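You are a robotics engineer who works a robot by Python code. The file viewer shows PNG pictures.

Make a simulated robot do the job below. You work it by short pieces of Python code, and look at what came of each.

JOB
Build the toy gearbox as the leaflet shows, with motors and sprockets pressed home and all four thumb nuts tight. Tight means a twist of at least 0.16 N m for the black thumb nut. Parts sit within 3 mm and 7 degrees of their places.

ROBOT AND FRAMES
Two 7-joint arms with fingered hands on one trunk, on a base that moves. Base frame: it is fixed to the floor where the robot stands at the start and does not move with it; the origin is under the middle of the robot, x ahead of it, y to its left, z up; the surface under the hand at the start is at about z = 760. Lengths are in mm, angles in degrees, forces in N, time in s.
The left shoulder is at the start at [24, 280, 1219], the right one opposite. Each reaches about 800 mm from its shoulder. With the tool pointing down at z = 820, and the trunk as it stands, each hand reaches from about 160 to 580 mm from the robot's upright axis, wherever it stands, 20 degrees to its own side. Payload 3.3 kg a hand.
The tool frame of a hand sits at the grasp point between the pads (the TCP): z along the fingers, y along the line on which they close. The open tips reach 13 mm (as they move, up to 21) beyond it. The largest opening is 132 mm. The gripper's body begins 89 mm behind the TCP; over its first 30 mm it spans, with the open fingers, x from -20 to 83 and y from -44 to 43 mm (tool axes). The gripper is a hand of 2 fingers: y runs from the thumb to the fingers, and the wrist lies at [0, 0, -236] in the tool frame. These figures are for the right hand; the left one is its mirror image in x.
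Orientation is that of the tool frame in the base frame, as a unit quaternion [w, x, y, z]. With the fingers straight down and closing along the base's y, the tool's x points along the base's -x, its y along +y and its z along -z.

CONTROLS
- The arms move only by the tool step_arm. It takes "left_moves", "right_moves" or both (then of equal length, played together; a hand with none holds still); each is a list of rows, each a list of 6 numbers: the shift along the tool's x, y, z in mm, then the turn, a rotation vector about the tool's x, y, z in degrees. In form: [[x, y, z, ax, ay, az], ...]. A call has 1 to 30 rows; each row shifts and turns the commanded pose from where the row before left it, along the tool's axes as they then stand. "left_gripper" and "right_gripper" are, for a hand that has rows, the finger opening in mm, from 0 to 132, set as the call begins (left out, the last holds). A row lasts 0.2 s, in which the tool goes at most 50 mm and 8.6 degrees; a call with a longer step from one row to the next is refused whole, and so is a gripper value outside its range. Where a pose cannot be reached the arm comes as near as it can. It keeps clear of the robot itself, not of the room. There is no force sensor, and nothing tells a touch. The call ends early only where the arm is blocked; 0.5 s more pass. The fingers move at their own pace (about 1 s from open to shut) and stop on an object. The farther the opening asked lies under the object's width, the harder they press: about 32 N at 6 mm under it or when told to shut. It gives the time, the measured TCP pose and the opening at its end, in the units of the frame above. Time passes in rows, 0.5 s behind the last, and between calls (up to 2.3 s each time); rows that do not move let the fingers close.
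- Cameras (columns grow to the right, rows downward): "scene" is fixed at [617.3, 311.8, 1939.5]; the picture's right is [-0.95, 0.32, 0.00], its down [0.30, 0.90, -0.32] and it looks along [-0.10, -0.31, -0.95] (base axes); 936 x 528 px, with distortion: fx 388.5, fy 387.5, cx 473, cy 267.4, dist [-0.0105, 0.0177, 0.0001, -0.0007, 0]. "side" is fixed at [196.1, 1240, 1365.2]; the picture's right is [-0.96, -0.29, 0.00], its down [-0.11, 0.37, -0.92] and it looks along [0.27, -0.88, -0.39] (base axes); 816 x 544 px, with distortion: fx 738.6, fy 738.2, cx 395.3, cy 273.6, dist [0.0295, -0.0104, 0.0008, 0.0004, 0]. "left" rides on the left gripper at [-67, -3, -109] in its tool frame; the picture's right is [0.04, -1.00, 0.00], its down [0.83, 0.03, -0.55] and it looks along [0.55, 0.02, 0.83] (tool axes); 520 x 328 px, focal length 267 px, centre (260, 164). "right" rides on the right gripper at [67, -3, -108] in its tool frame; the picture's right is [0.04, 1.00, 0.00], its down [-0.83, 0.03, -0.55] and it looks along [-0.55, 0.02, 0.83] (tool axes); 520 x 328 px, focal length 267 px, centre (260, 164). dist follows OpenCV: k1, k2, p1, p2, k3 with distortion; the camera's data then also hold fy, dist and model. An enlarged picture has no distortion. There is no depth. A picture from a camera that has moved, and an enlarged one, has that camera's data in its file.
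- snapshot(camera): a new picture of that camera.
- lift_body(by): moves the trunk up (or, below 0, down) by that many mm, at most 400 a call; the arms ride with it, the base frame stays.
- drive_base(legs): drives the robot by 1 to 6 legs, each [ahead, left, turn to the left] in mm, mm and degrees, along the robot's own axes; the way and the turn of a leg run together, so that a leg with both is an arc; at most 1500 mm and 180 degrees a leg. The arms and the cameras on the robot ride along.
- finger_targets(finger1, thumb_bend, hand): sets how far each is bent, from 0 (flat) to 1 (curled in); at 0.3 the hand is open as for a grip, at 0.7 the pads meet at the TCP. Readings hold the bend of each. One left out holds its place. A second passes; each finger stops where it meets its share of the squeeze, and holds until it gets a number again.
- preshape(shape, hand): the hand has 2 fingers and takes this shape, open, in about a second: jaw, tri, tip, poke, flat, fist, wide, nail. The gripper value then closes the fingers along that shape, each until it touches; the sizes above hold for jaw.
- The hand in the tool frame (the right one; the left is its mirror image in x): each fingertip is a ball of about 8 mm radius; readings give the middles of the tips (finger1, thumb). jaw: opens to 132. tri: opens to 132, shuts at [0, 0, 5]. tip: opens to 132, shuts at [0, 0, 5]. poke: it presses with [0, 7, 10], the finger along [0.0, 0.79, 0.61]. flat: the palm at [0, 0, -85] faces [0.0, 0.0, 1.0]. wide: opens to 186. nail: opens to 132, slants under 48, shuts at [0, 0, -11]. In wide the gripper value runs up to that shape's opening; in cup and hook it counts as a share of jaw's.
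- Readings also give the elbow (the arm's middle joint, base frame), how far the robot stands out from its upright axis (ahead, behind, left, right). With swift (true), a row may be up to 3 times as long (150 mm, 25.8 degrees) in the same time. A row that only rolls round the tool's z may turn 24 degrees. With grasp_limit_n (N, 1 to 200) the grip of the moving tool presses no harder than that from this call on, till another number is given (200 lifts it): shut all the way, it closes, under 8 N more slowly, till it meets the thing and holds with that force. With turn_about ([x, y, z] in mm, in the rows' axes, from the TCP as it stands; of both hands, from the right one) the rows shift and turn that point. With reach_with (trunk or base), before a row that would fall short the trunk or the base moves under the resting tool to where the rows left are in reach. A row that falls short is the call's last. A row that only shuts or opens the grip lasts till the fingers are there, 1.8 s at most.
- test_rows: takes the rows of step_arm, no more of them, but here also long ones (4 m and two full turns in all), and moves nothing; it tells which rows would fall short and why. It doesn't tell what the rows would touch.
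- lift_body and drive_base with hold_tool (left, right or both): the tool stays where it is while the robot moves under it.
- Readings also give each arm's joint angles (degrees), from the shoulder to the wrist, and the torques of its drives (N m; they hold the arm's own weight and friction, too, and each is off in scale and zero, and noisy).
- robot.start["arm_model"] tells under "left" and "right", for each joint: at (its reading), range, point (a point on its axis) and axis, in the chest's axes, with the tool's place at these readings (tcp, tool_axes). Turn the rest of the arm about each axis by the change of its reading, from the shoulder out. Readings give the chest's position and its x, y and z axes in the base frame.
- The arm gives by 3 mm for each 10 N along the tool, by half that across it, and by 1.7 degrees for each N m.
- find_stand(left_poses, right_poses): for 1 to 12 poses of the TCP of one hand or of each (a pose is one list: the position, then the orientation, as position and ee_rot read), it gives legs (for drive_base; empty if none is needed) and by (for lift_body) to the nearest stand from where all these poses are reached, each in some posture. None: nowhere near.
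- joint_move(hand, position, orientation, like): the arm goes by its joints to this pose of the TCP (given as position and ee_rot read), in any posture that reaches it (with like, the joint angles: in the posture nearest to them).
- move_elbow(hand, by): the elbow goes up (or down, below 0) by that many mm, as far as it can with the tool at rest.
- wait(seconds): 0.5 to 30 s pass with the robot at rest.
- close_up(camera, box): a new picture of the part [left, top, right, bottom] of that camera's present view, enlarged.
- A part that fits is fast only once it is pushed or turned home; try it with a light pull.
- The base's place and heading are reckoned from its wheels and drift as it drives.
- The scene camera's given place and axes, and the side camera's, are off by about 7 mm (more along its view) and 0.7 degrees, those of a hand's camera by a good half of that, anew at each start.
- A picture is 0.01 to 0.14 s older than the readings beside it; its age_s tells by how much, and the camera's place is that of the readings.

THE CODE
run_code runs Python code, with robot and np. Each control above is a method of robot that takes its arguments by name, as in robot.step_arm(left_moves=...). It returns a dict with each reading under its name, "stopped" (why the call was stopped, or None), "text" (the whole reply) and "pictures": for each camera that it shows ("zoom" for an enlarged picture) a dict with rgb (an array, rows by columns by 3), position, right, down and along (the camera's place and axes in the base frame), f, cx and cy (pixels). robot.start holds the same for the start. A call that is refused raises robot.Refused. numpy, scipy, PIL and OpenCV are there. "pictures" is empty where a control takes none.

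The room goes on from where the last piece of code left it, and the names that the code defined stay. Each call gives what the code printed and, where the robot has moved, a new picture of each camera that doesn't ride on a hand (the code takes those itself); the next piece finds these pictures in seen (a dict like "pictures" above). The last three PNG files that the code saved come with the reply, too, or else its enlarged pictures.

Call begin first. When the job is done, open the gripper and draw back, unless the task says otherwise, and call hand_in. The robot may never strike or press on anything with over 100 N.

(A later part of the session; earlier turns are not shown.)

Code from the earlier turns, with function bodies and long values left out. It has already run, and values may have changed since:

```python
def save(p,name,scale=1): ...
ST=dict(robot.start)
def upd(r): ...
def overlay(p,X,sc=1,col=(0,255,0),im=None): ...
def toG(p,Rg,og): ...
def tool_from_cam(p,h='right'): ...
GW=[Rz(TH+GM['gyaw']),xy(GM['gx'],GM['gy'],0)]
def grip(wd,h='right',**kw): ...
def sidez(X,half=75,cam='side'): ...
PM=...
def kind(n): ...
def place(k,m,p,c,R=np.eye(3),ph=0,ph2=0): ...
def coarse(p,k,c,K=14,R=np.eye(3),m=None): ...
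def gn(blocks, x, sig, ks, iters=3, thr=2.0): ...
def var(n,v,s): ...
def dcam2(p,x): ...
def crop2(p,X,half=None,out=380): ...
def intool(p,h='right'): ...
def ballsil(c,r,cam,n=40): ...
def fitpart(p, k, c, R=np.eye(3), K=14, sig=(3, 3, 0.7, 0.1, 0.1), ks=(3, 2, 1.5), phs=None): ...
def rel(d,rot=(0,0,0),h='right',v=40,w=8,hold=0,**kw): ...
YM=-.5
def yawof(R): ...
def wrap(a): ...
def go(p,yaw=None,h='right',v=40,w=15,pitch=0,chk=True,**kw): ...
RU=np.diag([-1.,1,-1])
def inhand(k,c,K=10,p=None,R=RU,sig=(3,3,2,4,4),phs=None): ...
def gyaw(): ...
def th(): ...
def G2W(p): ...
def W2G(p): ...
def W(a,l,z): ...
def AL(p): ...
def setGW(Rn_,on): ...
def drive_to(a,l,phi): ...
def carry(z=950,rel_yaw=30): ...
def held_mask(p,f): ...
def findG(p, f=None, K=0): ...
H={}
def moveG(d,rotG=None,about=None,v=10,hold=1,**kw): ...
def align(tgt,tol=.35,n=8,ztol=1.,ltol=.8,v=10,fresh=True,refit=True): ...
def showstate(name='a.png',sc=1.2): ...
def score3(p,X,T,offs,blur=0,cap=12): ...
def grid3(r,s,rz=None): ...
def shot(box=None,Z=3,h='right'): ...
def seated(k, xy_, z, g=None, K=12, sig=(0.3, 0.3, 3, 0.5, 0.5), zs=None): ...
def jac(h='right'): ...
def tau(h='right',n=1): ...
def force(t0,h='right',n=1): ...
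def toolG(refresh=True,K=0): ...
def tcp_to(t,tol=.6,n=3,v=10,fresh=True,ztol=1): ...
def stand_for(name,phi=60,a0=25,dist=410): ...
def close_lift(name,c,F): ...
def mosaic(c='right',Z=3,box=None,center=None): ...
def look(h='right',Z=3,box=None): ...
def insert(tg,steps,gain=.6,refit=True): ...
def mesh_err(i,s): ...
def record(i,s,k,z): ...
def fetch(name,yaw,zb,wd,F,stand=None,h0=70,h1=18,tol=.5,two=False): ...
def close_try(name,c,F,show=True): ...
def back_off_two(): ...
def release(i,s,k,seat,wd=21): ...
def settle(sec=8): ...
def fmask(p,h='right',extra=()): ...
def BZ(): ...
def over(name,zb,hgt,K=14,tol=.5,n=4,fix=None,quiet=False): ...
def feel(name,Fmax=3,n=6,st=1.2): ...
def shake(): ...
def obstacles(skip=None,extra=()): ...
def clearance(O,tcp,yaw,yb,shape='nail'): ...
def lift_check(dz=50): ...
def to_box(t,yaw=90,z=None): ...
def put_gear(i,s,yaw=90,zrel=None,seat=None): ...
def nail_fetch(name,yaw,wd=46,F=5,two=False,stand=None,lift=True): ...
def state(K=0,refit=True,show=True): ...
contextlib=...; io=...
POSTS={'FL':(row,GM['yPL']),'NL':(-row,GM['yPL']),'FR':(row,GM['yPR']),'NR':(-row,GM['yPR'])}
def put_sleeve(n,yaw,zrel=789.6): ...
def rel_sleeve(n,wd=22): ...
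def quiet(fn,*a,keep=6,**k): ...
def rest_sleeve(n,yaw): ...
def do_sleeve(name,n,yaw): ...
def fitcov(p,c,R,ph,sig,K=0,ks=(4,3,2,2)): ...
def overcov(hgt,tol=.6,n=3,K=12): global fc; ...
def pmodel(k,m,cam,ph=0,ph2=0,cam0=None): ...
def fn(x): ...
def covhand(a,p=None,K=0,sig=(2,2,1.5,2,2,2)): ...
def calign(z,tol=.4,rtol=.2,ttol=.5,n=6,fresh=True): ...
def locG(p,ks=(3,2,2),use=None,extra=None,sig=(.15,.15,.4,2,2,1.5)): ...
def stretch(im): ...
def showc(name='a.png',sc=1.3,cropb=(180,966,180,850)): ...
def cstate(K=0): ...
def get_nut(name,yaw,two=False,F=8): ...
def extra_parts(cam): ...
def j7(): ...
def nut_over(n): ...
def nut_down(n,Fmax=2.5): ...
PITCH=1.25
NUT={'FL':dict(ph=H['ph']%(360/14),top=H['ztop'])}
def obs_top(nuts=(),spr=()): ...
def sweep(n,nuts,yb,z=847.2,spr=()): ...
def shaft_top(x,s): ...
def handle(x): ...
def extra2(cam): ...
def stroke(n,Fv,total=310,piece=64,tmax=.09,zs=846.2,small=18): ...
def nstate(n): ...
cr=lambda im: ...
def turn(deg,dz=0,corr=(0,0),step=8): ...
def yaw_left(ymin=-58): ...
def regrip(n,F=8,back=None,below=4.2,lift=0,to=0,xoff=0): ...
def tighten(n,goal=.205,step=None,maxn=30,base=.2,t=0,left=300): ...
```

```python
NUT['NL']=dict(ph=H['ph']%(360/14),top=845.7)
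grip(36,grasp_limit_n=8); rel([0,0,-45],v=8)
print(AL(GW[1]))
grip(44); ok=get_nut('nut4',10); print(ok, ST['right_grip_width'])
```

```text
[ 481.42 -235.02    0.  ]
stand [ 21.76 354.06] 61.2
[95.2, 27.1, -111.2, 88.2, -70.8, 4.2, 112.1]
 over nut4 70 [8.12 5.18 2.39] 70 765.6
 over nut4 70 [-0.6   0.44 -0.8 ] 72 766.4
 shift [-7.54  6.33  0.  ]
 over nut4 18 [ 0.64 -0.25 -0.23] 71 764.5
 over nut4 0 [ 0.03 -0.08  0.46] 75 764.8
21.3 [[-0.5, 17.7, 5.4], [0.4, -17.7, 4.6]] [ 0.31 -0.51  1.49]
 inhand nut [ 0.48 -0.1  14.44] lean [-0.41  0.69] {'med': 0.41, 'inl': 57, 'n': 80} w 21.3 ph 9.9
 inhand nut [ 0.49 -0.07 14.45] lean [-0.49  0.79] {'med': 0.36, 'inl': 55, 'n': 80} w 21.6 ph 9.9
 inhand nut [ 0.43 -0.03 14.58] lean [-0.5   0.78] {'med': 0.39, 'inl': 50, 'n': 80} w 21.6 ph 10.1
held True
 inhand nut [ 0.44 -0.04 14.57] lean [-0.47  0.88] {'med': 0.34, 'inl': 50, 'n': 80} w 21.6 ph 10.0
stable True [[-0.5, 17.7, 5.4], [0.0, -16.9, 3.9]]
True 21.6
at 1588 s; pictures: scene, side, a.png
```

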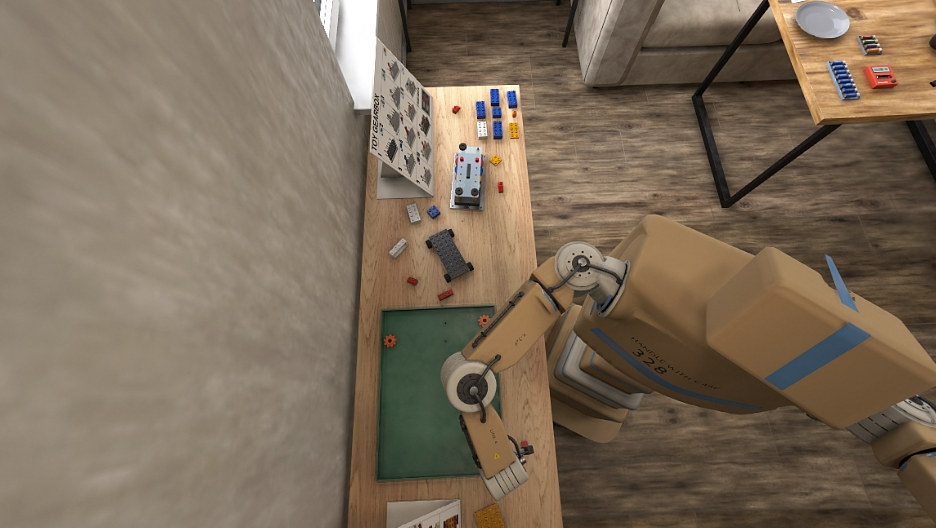

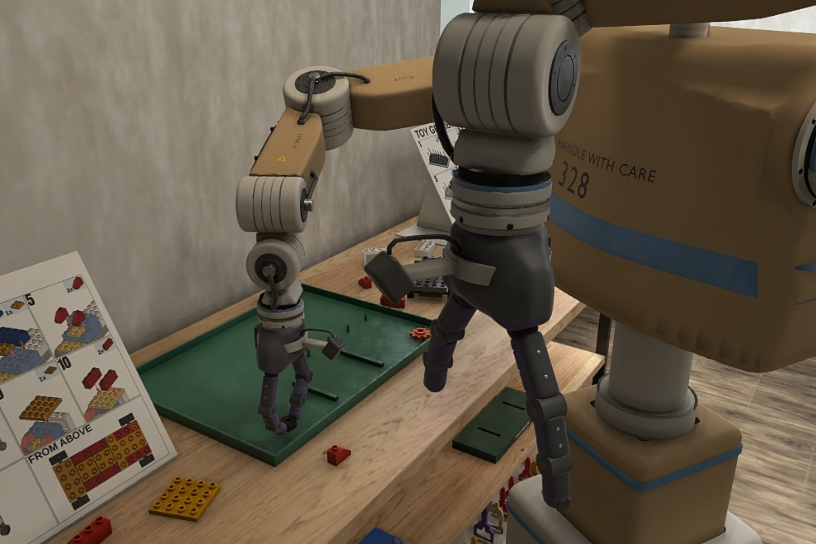

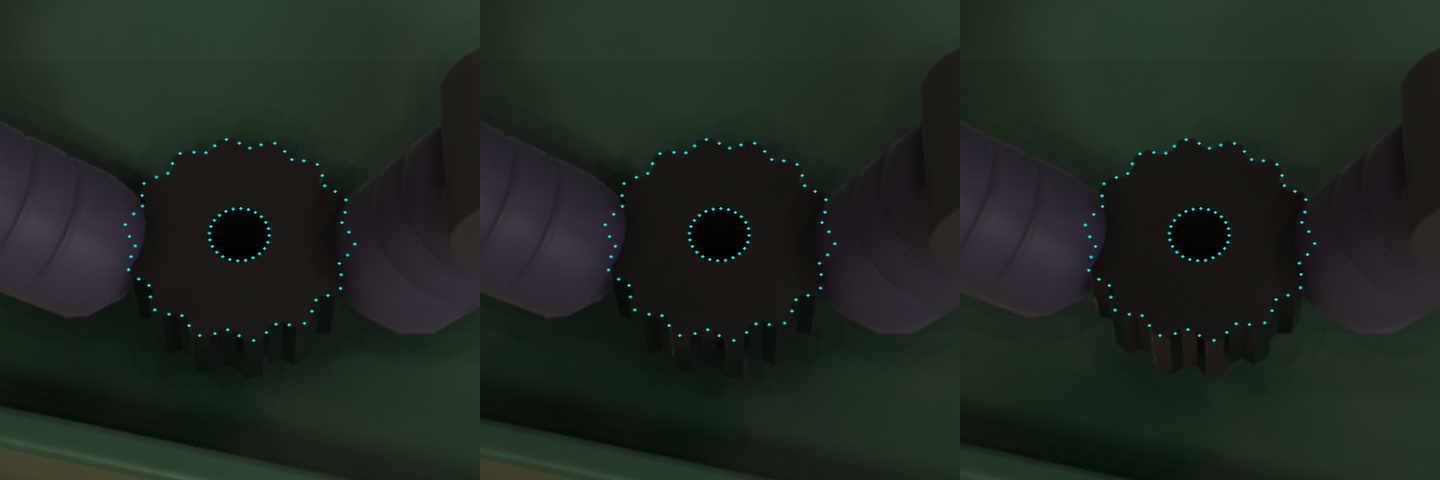

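```python
lift_check(50); to_box(POSTS['NR'],90); nut_over('NR'); showstate()
save(sidez(G2W([*POSTS['NR'],842])+[5,-8,0],45),'b.png')
```

```text
inhand nut [ 0.44  0.   14.66] lean [-0.79  0.7 ] {'med': 0.44, 'inl': 51, 'n': 80} w 21.6 ph 10.0
stand [  16.77 -118.54] 15.1
 G search [ 0.04 -1.72  0.  ] -0.3 174
 -12.2 -20.1 889.0 lean -2.7 0.2 hand 0.3 0.1 14.6 fit 54/86
 WEAK G FIT {'med': 0.82, 'inl': 47, 'n': 656}
 -21.0 -84.7 866.3 lean -0.8 -0.2 hand 0.6 -0.4 14.7 fit 44/47
 WEAK G FIT {'med': 0.61, 'inl': 43, 'n': 656}
 -19.2 -83.0 857.6 lean 0.0 -0.5 hand 0.5 -0.4 14.8 fit 45/43
j7 -150.0 yaw -121.78588050153063
Traceback (most recent call last):
  File "code129", line 1, in <module>
    lift_check(50); to_box(POSTS['NR'],90); nut_over('NR'); showstate()
                                            ~~~~~~~~^^^^^^
  File "code89", line 15, in nut_over
    align([*tg,848],tol=1.5,ztol=2,fresh=False,ltol=1.2,n=2); return align([*tg,842.3],tol=.4,ztol=.9,fresh=False,ltol=1.2)
    ~~~~~^^^^^^^^^^^^^^^^^^^^^^^^^^^^^^^^^^^^^^^^^^^^^^^^^^^
  File "code30", line 25, in align
    assert H['g']['info']['inl']>50 and np.linalg.norm(rot)<12
           ^^^^^^^^^^^^^^^^^^^^^^^^^^^^^^^^^^^^^^^^^^^^^^^^^^^
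AssertionError
at 1605 s; pictures: scene, side, 8261_zoom.png, 8262_zoom.png, 8263_zoom.png
```

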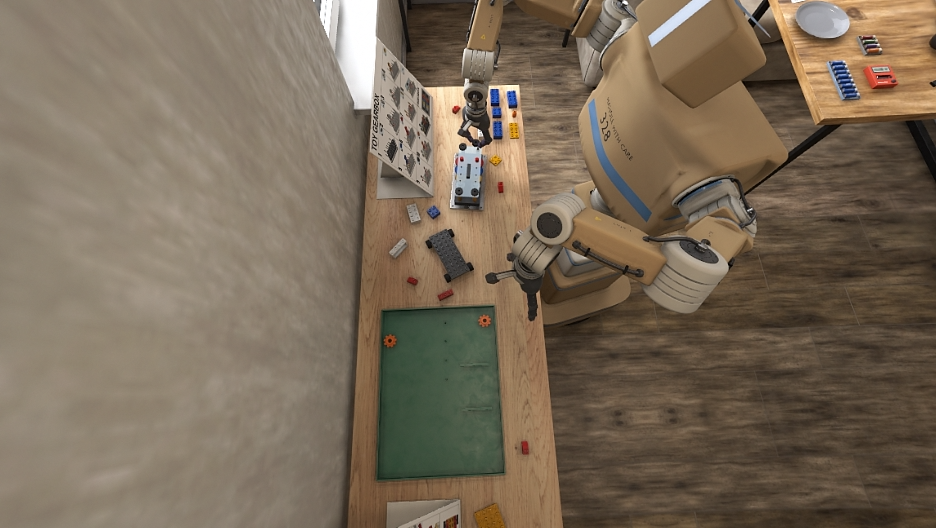

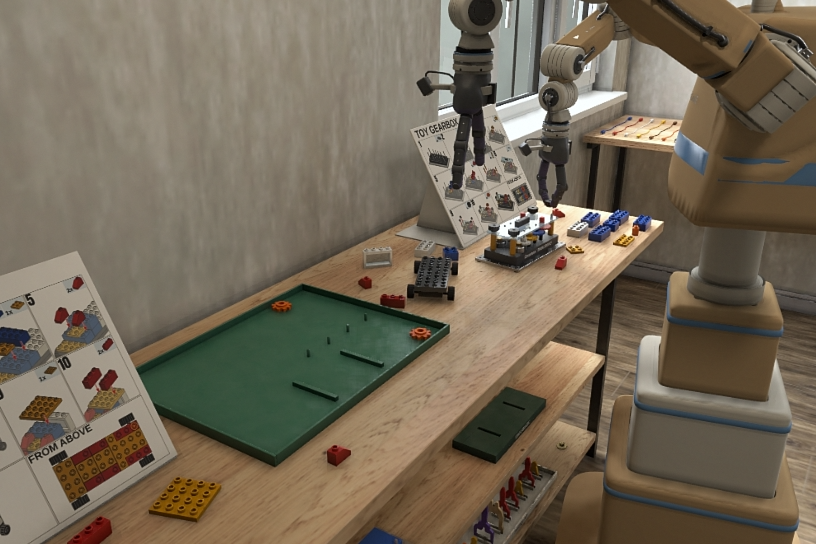

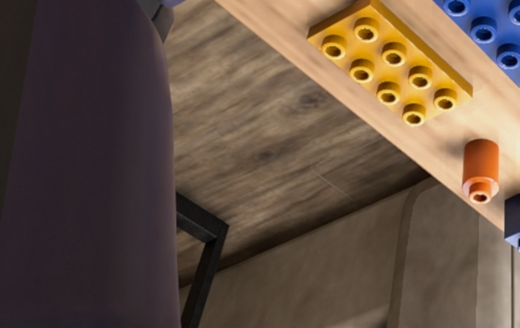

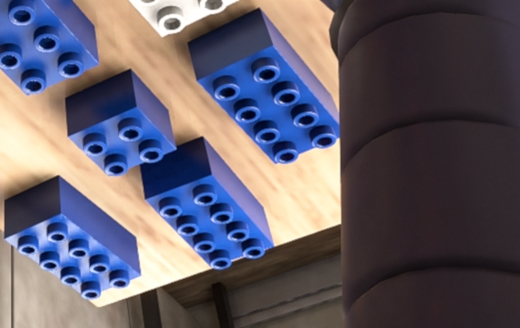

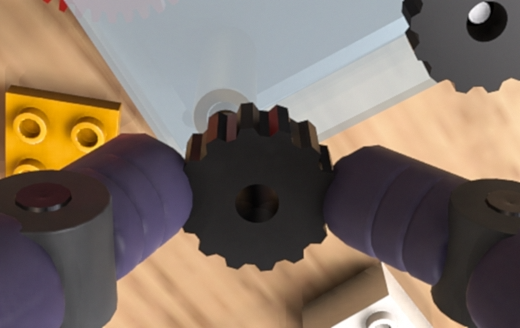

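```python
go(G2W([*POSTS['NR'],885]),gyaw()+160); go(G2W([*POSTS['NR'],880]),gyaw()+85); state(K=40); state(); showstate()
```

```text
G search [-6.76  1.72  0.  ] 0.6 274
 -18.6 -85.6 862.3 lean -0.8 0.9 hand 0.5 -0.5 14.8 fit 49/200
 -18.2 -85.6 862.2 lean -0.5 0.9 hand 0.5 -0.5 14.8 fit 51/228
at 1610 s; pictures: scene, side, a.png
```

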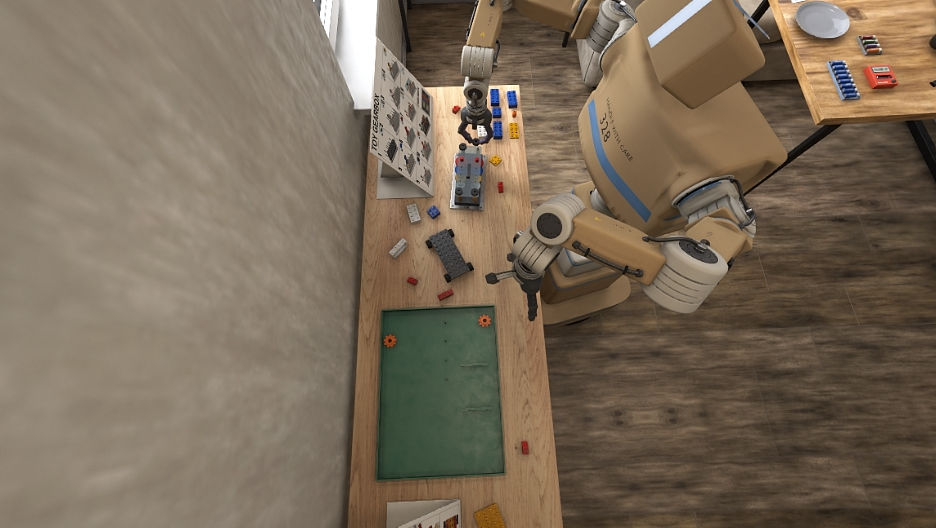

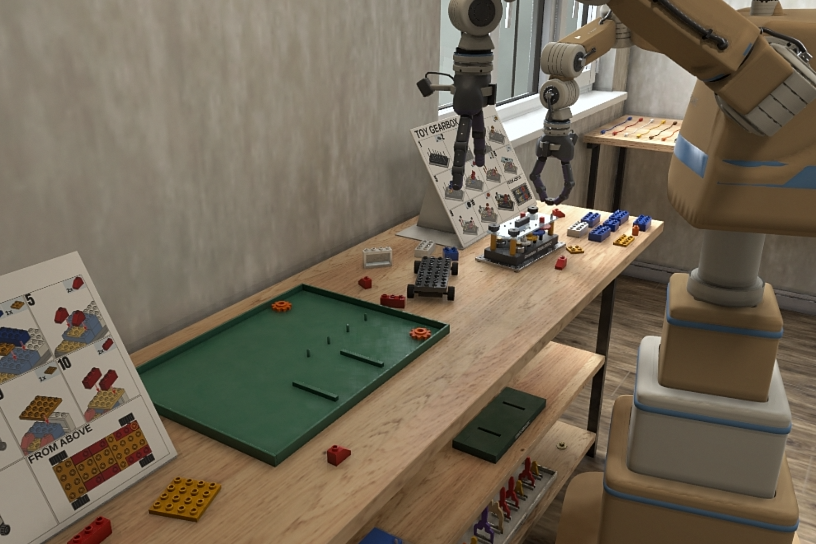

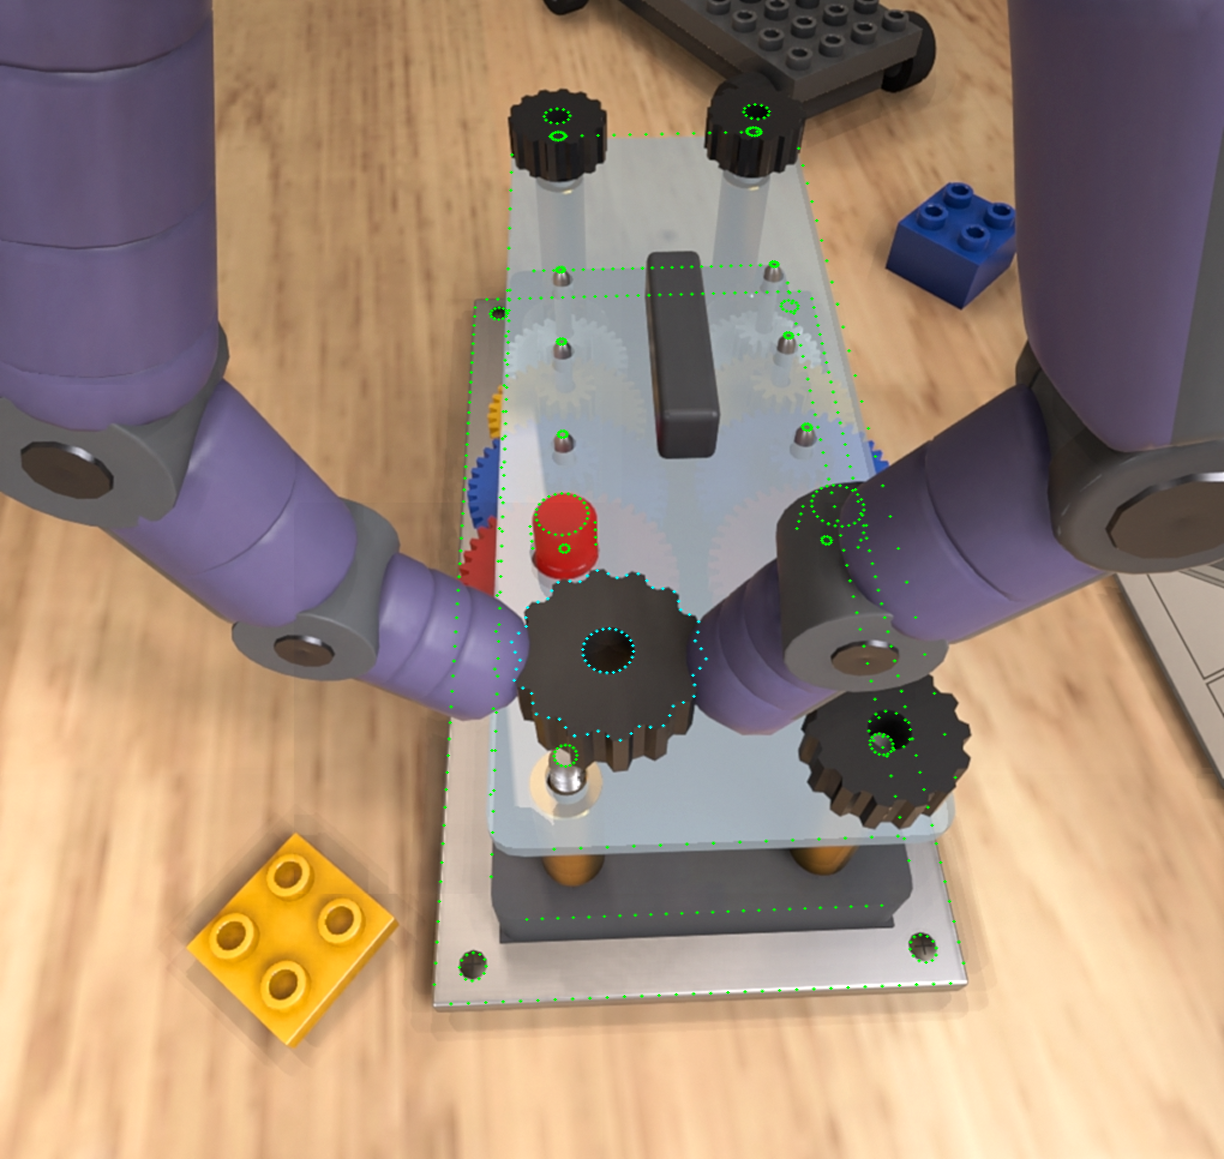

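```python
tg=np.array(POSTS['NR'])
go(G2W([*tg,872]),gyaw()+118); state()
align([*tg,848],tol=1.5,ztol=2,fresh=False,ltol=1.2,n=2); align([*tg,842.3],tol=.5,ztol=.9,fresh=False,ltol=1.2)
assert np.linalg.norm(H['c'][:2]-tg)<.9
nut_down('NR'); H.pop('zt',None); Fv=nstate('NR'); H['zt']=849.8
save(sidez(G2W([*POSTS['NR'],842])+[5,-8,0],45),'b.png')
```

```text
-25.7 -84.6 856.5 lean -0.4 0.6 hand 0.4 -0.4 14.8 fit 49/157
 -25.0 -84.5 847.5 lean -0.4 0.5 hand 0.4 -0.4 14.9 fit 49/117
 -24.7 -84.8 842.9 lean -0.5 0.5 hand 0.3 -0.4 14.9 fit 51/129
 -25.1 -84.2 842.2 lean -0.4 0.4 hand 0.3 -0.4 15.0 fit 50/128
 -25.2 -84.3 839.8 lean -0.3 0.4 hand 0.3 -0.4 15.0 fit 50/128
[-0.09 -0.23  0.38] 0.18
 -25.0 -84.8 838.2 lean -0.7 1.2 hand 0.5 -0.4 15.0 fit 52/132
[ 0.21 -0.42 -0.86] 0.2
 -24.9 -85.2 837.4 lean -0.3 0.9 hand 0.6 -0.6 15.1 fit 50/131
[-0.26 -0.99  0.22] 0.17
 -25.1 -84.8 836.7 lean -0.2 0.2 hand 0.4 -0.4 15.1 fit 47/125
[-0.75 -1.94  1.89] 0.18
 -25.4 -84.4 836.1 lean 0.2 -0.3 hand 0.1 -0.4 15.0 fit 47/130
[ 0.43 -3.13  5.35] 0.21
 yaw 118 j7 -32 tau 0.21 nut -25.3 -84.6 top 850.00 hand 0.3 -0.4 14.8 ph 9.8 phG 24.9 F 0.1 -3.3 6.1 fit 48/132
at 1619 s; pictures: scene, side, b.png
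```

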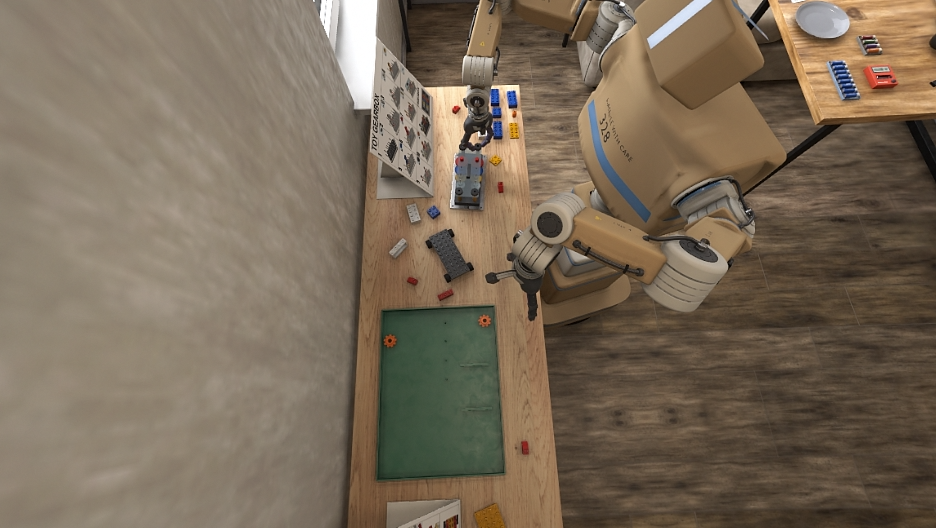

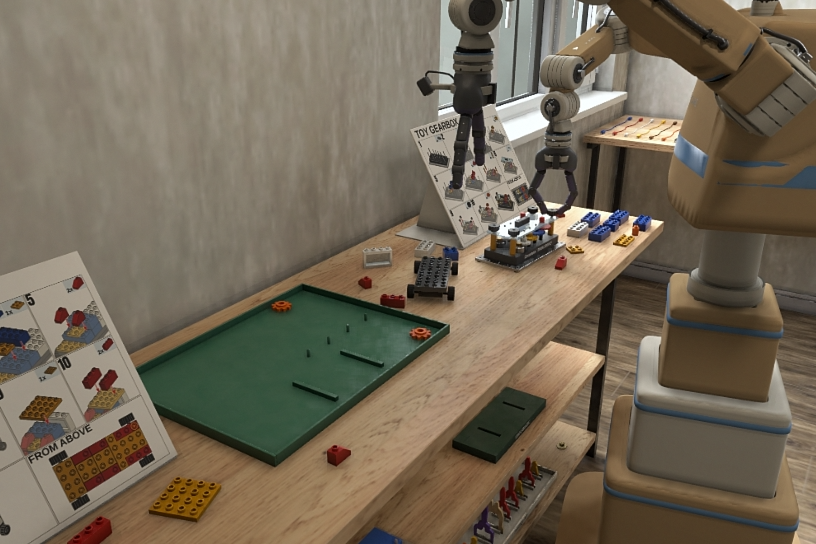

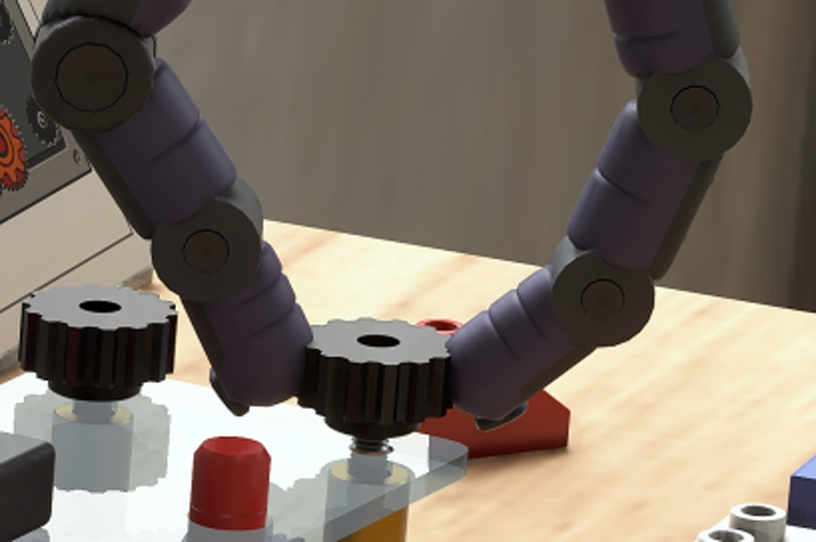

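```python
_findG0=findG
def findG(p,f=None,K=0):
    G0=[GW[0].copy(),GW[1].copy()]; g=_findG0(p,f,K)
    if K==0 and g['info']['inl']<=60:
        q=toG(p,*GW); q['X']=g['X']; q['T']=g['T']; q['info']=g['info']; q['tp'],q['tR']=tool_from_cam(q); return q
    return g
snug=stroke('NR',Fv,total=min(310,yaw_left()))
for i in range(1):
    Fv=regrip('NR',lift=6,back=270); snug=stroke('NR',Fv,total=min(310,yaw_left()))
    if snug: break
```

```text
yaw 54 j7 30 tau 0.18 nut -25.5 -84.6 top 849.47 hand 0.4 -0.6 14.3 ph 11.3 phG 14.0 F -1.6 -2.6 6.6 fit 47/168
 yaw -10 j7 94 tau 0.19 nut -25.5 -84.4 top 848.86 hand 0.4 -1.1 14.2 ph 11.6 phG 1.6 F -1.9 -1.0 4.5 fit 61/132
 yaw -58 j7 142 tau 0.20 nut -25.4 -84.6 top 849.04 hand 0.0 -1.5 14.4 ph 11.6 phG 5.1 F -0.9 -0.3 3.1 fit 61/95
  zt 849.02
 yaw -148 j7 -124 tau 0.21 nut -25.3 -84.7 top 849.40 hand -0.3 -0.2 14.7 ph -1.1 phG 5.2 F -0.0 0.0 0.2 fit 45/65
 yaw 148 j7 -62 tau 0.21 nut -25.1 -84.7 top 848.81 hand 0.3 0.1 14.4 ph -0.2 phG 19.3 F 3.0 -1.2 -0.1 fit 45/63
 yaw 84 j7 1 tau 0.23 nut -25.3 -84.5 top 848.96 hand -0.1 -0.1 14.8 ph -0.3 phG 6.8 F 0.9 0.8 -1.4 fit 52/219
 yaw 20 j7 65 tau 0.24 nut -25.5 -84.7 top 848.05 hand -0.3 -0.3 14.3 ph -0.2 phG 19.8 F 1.0 -2.0 -0.8 fit 56/150
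 yaw -44 j7 129 tau 0.23 nut -25.2 -84.7 top 848.50 hand 0.2 -0.3 14.6 ph 0.1 phG 7.9 F 0.2 0.8 -3.1 fit 61/118
 yaw -58 j7 143 tau 0.24 nut -25.2 -84.7 top 848.36 hand 0.0 -0.2 14.7 ph 0.1 phG 19.5 F 0.0 0.5 -3.4 fit 61/78
  zt 848.21
at 1642 s; pictures: scene, side, 8500_zoom.png, 8501_zoom.png, 8502_zoom.png
```

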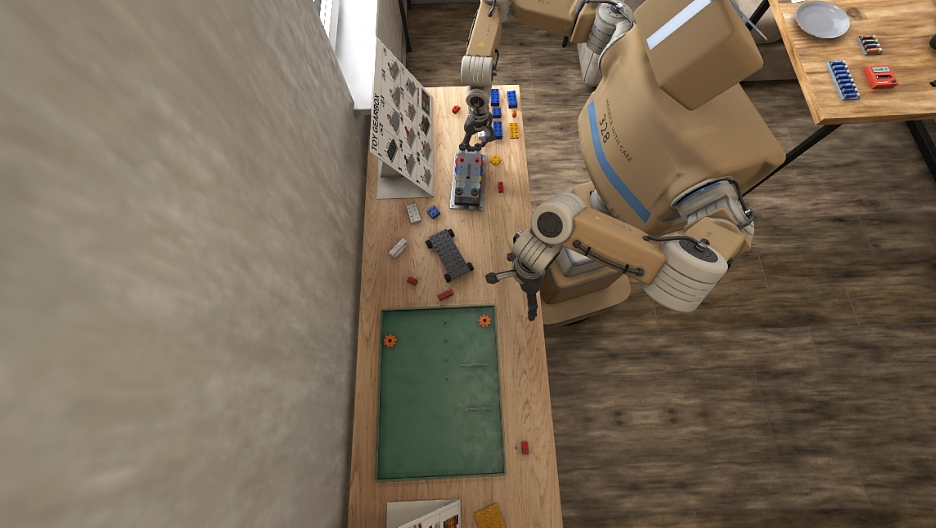

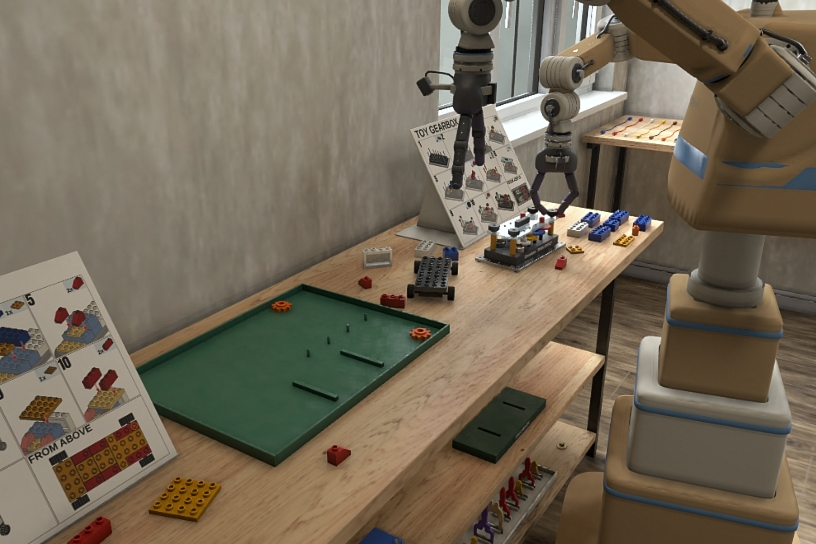

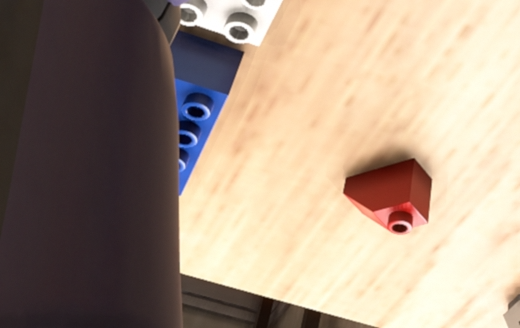

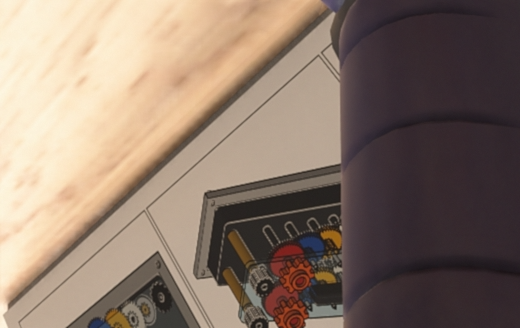

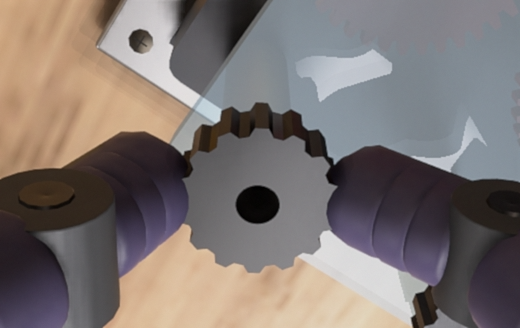

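```python
for i in range(3):
    Fv=regrip('NR',lift=6,back=270,below=4.2 if H['zt']>847 else 3.9); snug=stroke('NR',Fv,total=min(310,yaw_left()),zs=846.0)
    if snug: break
```

```text
yaw -148 j7 -125 tau 0.17 nut -25.3 -84.8 top 848.69 hand -0.5 -0.4 14.4 ph 12.9 phG 19.4 F -0.2 -0.2 -0.2 fit 45/61
 WEAK G FIT {'med': 0.92, 'inl': 55, 'n': 656}
 yaw 148 j7 -62 tau 0.17 nut -24.6 -85.4 top 846.50 hand 0.2 -0.7 13.6 ph 13.5 phG 7.4 F 1.7 -0.2 -2.2 fit 45/55
 yaw 84 j7 0 tau 0.20 nut -25.2 -84.4 top 848.19 hand 0.2 -0.7 14.2 ph 13.9 phG 21.1 F -0.6 -0.3 -0.8 fit 52/203
 yaw 20 j7 64 tau 0.24 nut -25.4 -84.7 top 847.31 hand 0.3 -0.9 14.0 ph 13.7 phG 8.4 F -1.0 -1.3 -1.6 fit 51/142
 yaw -44 j7 128 tau 0.22 nut -25.1 -84.7 top 847.78 hand 0.6 -1.2 14.4 ph 14.0 phG 21.6 F -2.1 -0.6 -2.5 fit 60/111
 yaw -58 j7 142 tau 0.20 nut -25.3 -84.7 top 847.57 hand 0.1 -1.2 14.6 ph 13.9 phG 7.5 F -1.2 0.2 -2.1 fit 61/84
  zt 847.42
 WEAK G FIT {'med': 0.79, 'inl': 60, 'n': 656}
 WEAK G FIT {'med': 0.66, 'inl': 59, 'n': 656}
 yaw -148 j7 -124 tau 0.19 nut -25.9 -85.0 top 849.02 hand -0.9 -1.0 14.7 ph 1.2 phG 7.7 F -0.3 -0.3 0.0 fit 48/59
 yaw 148 j7 -62 tau 0.22 nut -25.2 -84.6 top 847.41 hand -0.3 -0.8 14.1 ph 1.6 phG 21.2 F -0.7 -1.6 -1.3 fit 42/65
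 yaw 84 j7 0 tau 0.21 nut -25.3 -84.4 top 847.41 hand -0.1 -1.2 14.2 ph 1.5 phG 8.3 F 0.1 0.0 -1.8 fit 44/207
 yaw 20 j7 64 tau 0.21 nut -25.5 -84.7 top 846.57 hand 0.1 -1.8 13.6 ph 1.5 phG 21.5 F -1.7 -2.1 1.6 fit 55/142
 yaw -44 j7 127 tau 0.19 nut -25.2 -84.7 top 846.97 hand 0.1 -2.2 13.8 ph 1.4 phG 9.1 F -0.2 0.8 -4.8 fit 58/120
 yaw -58 j7 141 tau 0.21 nut -25.3 -84.7 top 846.78 hand 0.0 -2.1 13.9 ph 1.5 phG 20.4 F -1.0 1.0 -2.7 fit 58/81
  zt 846.66
 WEAK G FIT {'med': 0.68, 'inl': 57, 'n': 656}
 yaw -148 j7 -124 tau 0.19 nut -25.4 -84.8 top 847.25 hand -0.1 -0.2 14.4 ph 14.0 phG 20.3 F 0.1 -0.1 -0.7 fit 46/57
 yaw 148 j7 -62 tau 0.24 nut -25.3 -84.6 top 846.82 hand 0.2 -0.0 14.4 ph 14.5 phG 8.1 F 0.3 -0.2 -0.9 fit 46/89
 yaw 84 j7 -0 tau 0.21 nut -25.3 -84.4 top 846.73 hand 0.8 -0.5 14.6 ph 14.9 phG 21.8 F 2.3 -2.5 -1.8 fit 42/194
 yaw 20 j7 63 tau 0.21 nut -25.5 -84.7 top 845.80 hand 0.6 -0.7 13.8 ph 16.7 phG 11.1 F 0.4 -1.2 -2.4 fit 42/153
Traceback (most recent call last):
  File "code133", line 2, in <module>
    Fv=regrip('NR',lift=6,back=270,below=4.2 if H['zt']>847 else 3.9); snug=stroke('NR',Fv,total=min(310,yaw_left()),zs=846.0)
                                                                            ~~~~~~^^^^^^^^^^^^^^^^^^^^^^^^^^^^^^^^^^^^^^^^^^^^
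  File "code114", line 6, in stroke
    turn(d,PITCH*d/360+np.clip(-Fv[2]*.1,-.4,.2)*min(1,d/40),corr=-cor*min(1,d/40)); Fv=nstate(n); done+=d
    ~~~~^^^^^^^^^^^^^^^^^^^^^^^^^^^^^^^^^^^^^^^^^^^^^^^^^^^^^^^^^^^^^^^^^^^^^^^^^^^
  File "code123", line 4, in turn
    assert ST['right_grip_width']>16.5,'nut left the pads'
           ^^^^^^^^^^^^^^^^^^^^^^^^^^^
AssertionError: nut left the pads
at 1695 s; pictures: scene, side, 8765_zoom.png, 8766_zoom.png, 8767_zoom.png
```

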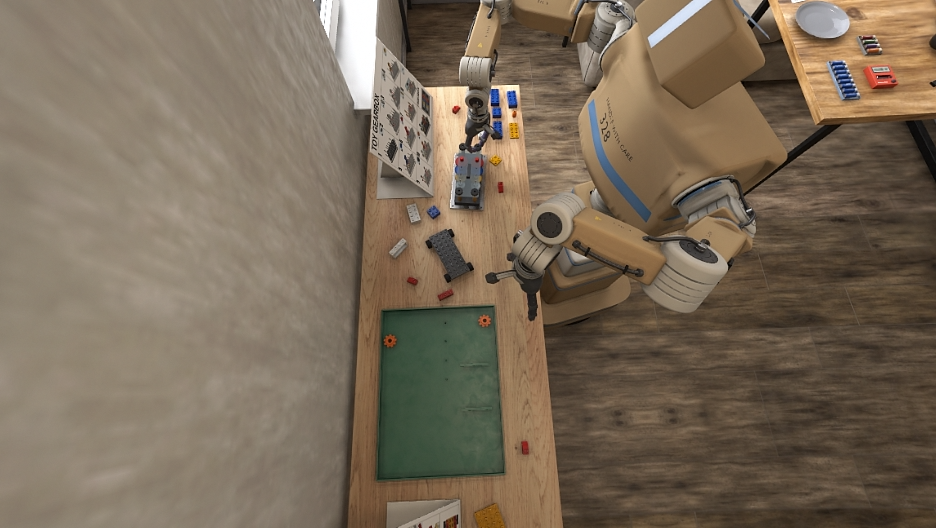

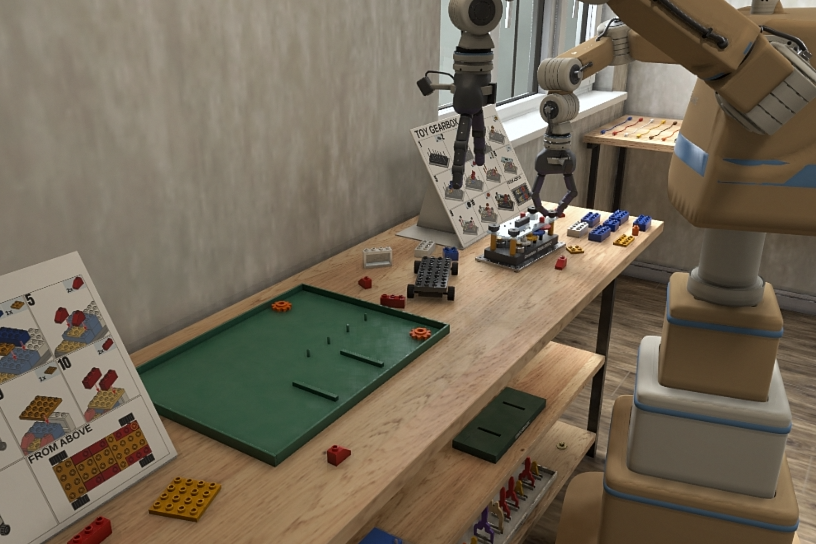

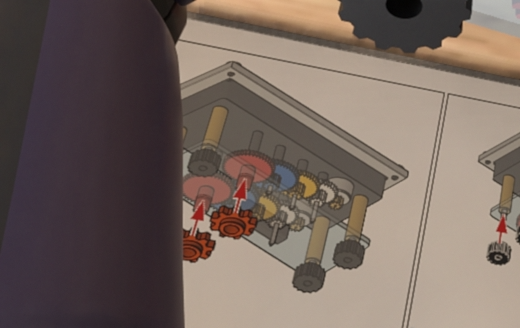

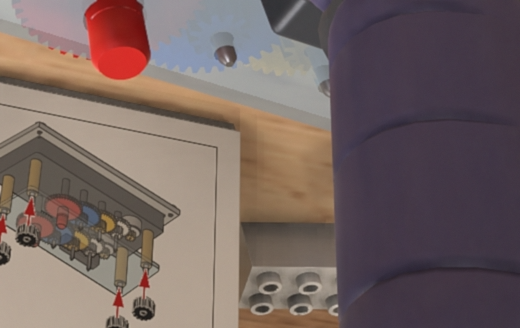

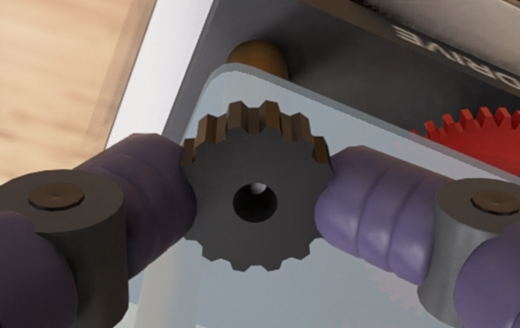

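```python
print(ST['right_grip_width'],ST['right_fingertips'],ST['right_joint torques'],force(H['t0']))
p=shot(); g=findG(p); print(g['info'],g['tp'],yawof(g['tR']),g.get('dx'))
save(overlay(g,g['X'],1.2)[::-1,::-1],'a.png'); save(sidez(G2W([*POSTS['NR'],842])+[5,-8,0],45),'b.png')
```

```text
14.8 [[-0.3, 13.8, 5.6], [-0.3, -16.0, 5.3]] [16.69, 0.91, 5.67, 0.33, 0.33, -0.4, 0.18] [ 0.02  0.36 -3.54]
{'med': 0.35, 'inl': 120, 'n': 656} [-23.75 -84.38 846.08] -43.948801224508784 [-0.05 -0.2  -0.09  1.17 -0.77 -0.44]
at 1695 s; pictures: a.png, b.png
```

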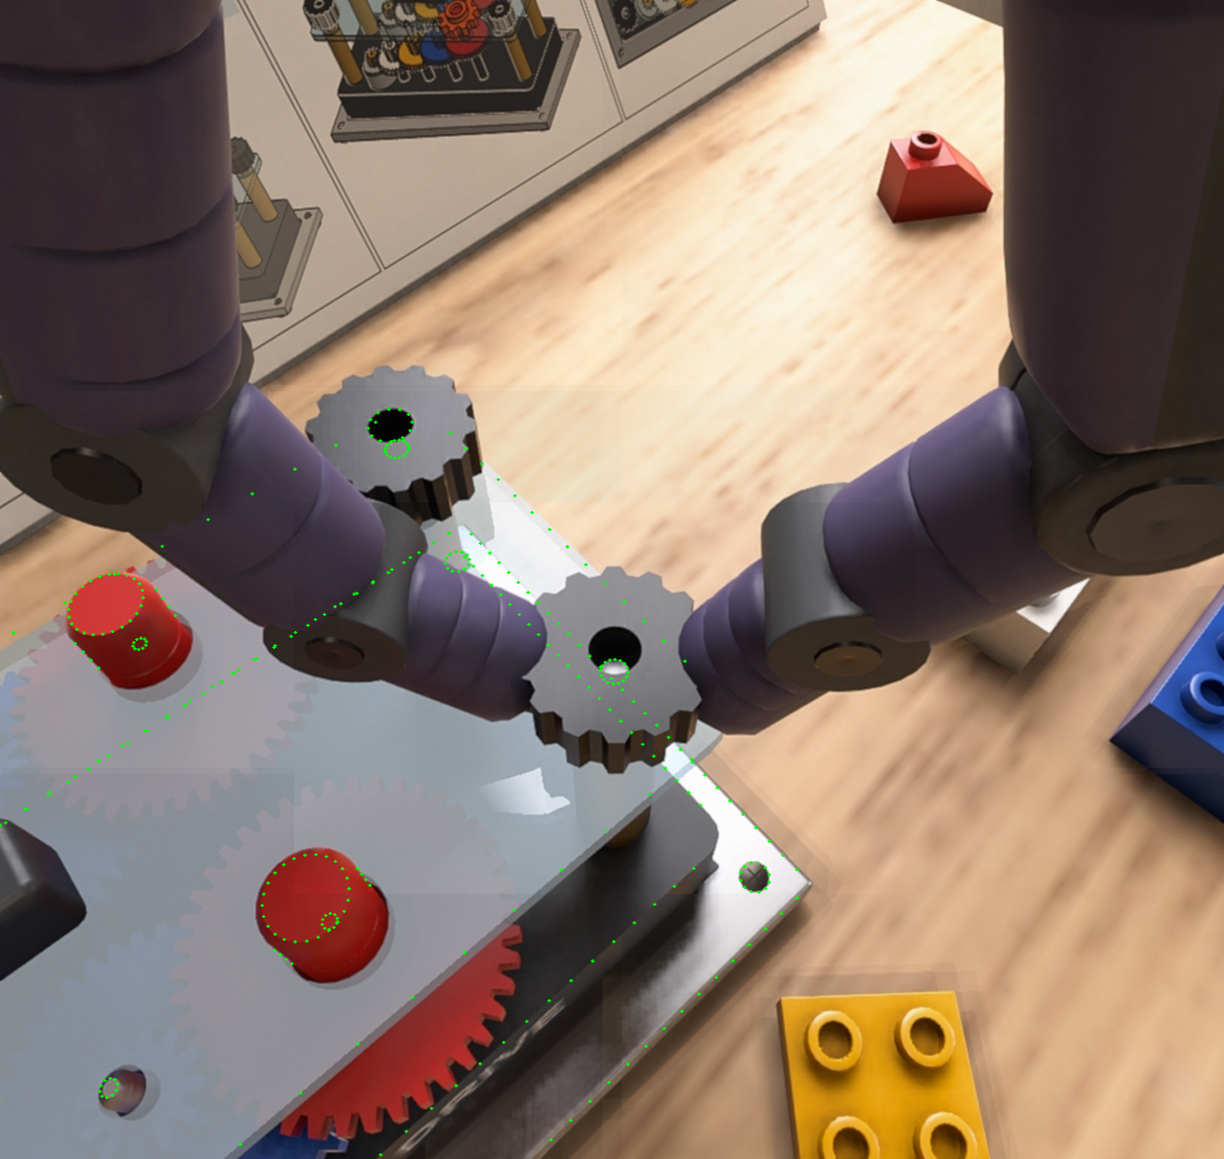

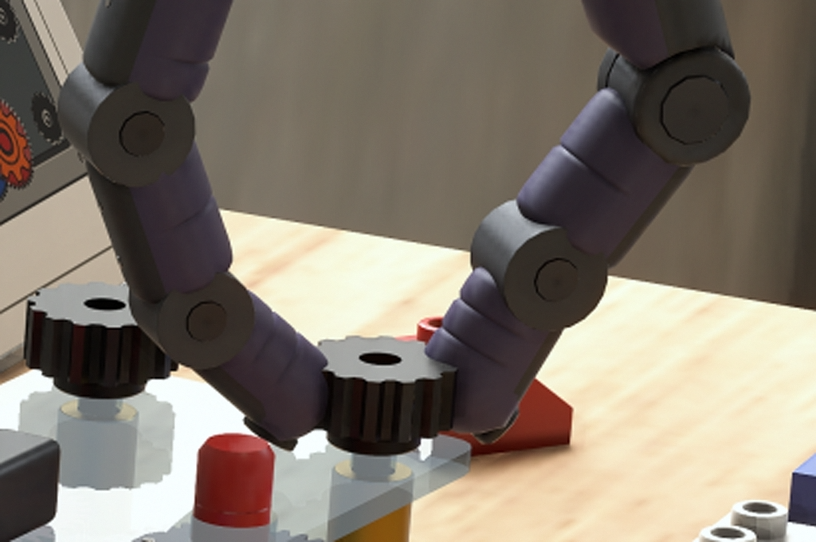

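```python
H['g']=g; H['zt']=H['ztop']=845.95
Fv=regrip('NR',F=32,lift=6,below=3.7,to=13,back=165); print(ST['right_fingertips'],ST['right_grip_width'])
save(sidez(G2W([*POSTS['NR'],842])+[5,-8,0],45),'b.png')
```

```text
yaw 121 j7 -33 tau 0.18 nut -25.3 -84.4 top 846.33 hand -0.5 -0.4 14.2 ph 21.7 phG 14.2 F -1.4 -0.0 -2.0 fit 41/118
[[-0.7, 16.7, 5.0], [-0.2, -17.0, 4.2]] 19.9
at 1702 s; pictures: scene, side, b.png
```

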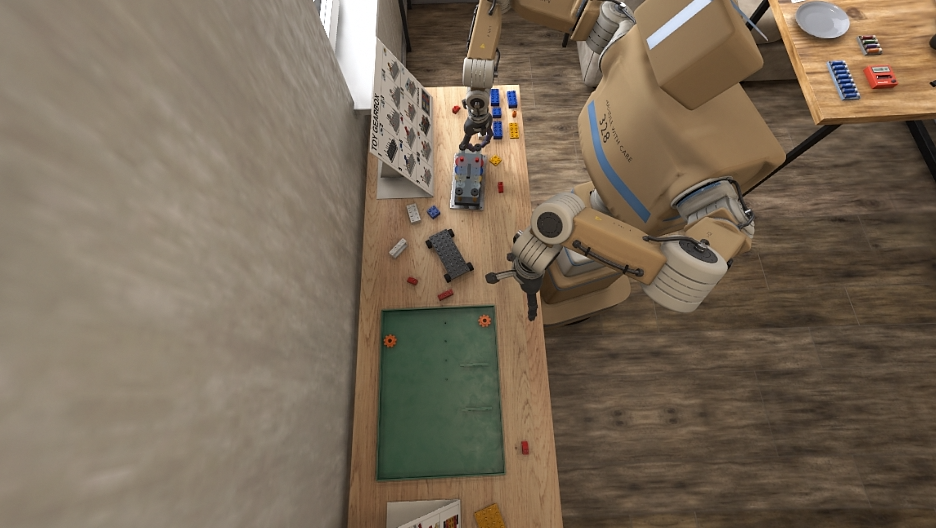

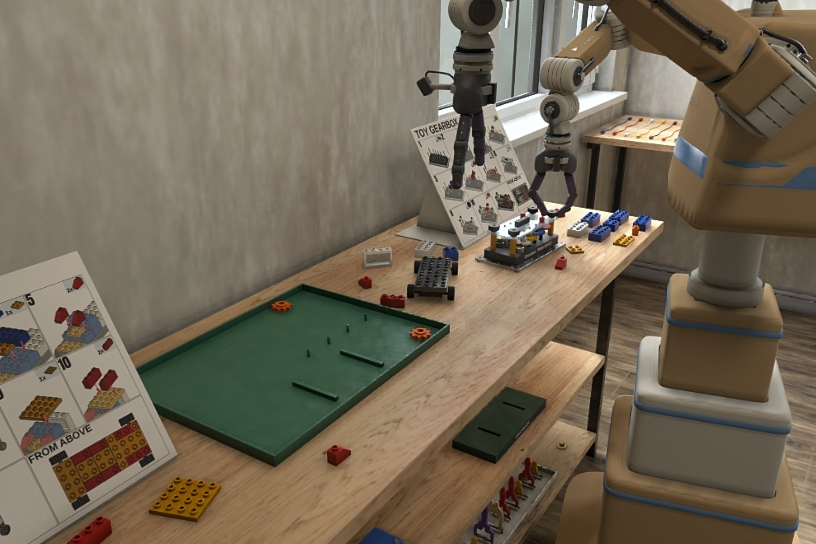

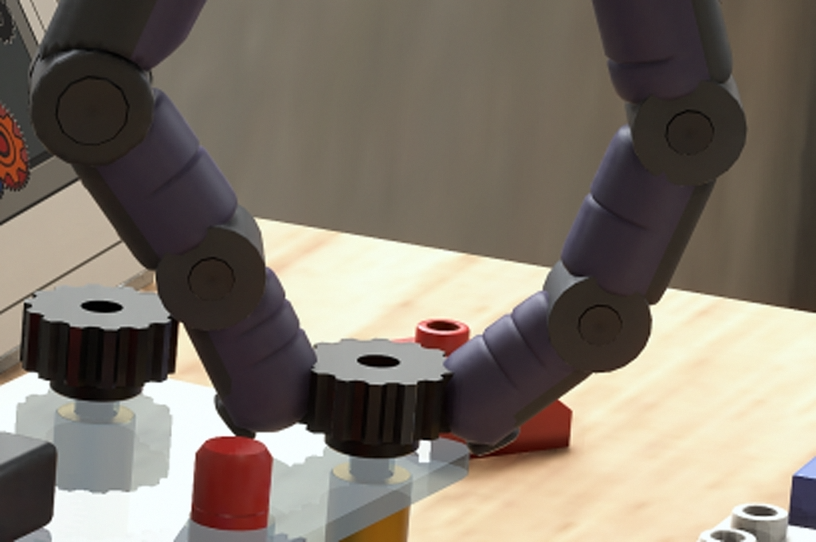

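```python
H['zt']=H['ztop']=846.05
o=tighten('NR',goal=.1,left=yaw_left()); print(ST['right_fingertips'])
```

```text
0 yaw 103.4 j7 -16 twist -0.005 slip 1.3 hand -0.1 -0.5 13.9 ph 23.0 phG 23.6 top 845.94 F -0.5 0.7 -2.8 w 20.0
  1 yaw 85.0 j7 1 twist 0.005 slip -0.0 hand -0.1 -0.5 14.0 ph 23.0 phG 5.1 top 846.02 F -0.2 -0.0 -3.2 w 19.8
  2 yaw 66.9 j7 19 twist 0.020 slip 0.3 hand 0.0 -0.5 13.7 ph 23.3 phG 13.1 top 846.33 F 0.0 0.6 -2.5 w 19.8
  3 yaw 49.0 j7 37 twist 0.005 slip -0.0 hand 0.3 -0.7 13.6 ph 23.3 phG 20.9 top 845.83 F -0.8 -1.4 -3.2 w 19.8
  4 yaw 31.2 j7 54 twist 0.020 slip 0.2 hand 0.3 -0.9 13.6 ph 23.5 phG 3.3 top 845.79 F 0.5 -2.0 -2.6 w 19.8
  5 yaw 12.8 j7 73 twist 0.015 slip 2.5 hand 0.3 -1.3 13.2 ph 0.3 phG 13.1 top 845.25 F -0.4 0.0 -2.6 w 18.1
  6 yaw -5.3 j7 90 twist -0.015 slip 0.0 hand 0.2 -1.2 12.9 ph 0.3 phG 20.7 top 845.45 F 3.5 -0.1 -2.9 w 18.1
  7 yaw -23.1 j7 108 twist 0.005 slip 0.1 hand 0.4 -1.2 13.0 ph 0.4 phG 3.0 top 845.53 F 0.5 0.6 -3.8 w 18.1
  8 yaw -41.0 j7 125 twist 0.020 slip 0.1 hand 0.4 -1.3 13.0 ph 0.5 phG 10.9 top 845.82 F 0.4 1.2 -4.3 w 18.1
  end of stroke
[[0.9, 13.6, 3.7], [0.3, -15.6, 2.3]]
at 1716 s; pictures: scene, side, 8907_zoom.png, 8908_zoom.png, 8909_zoom.png
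```

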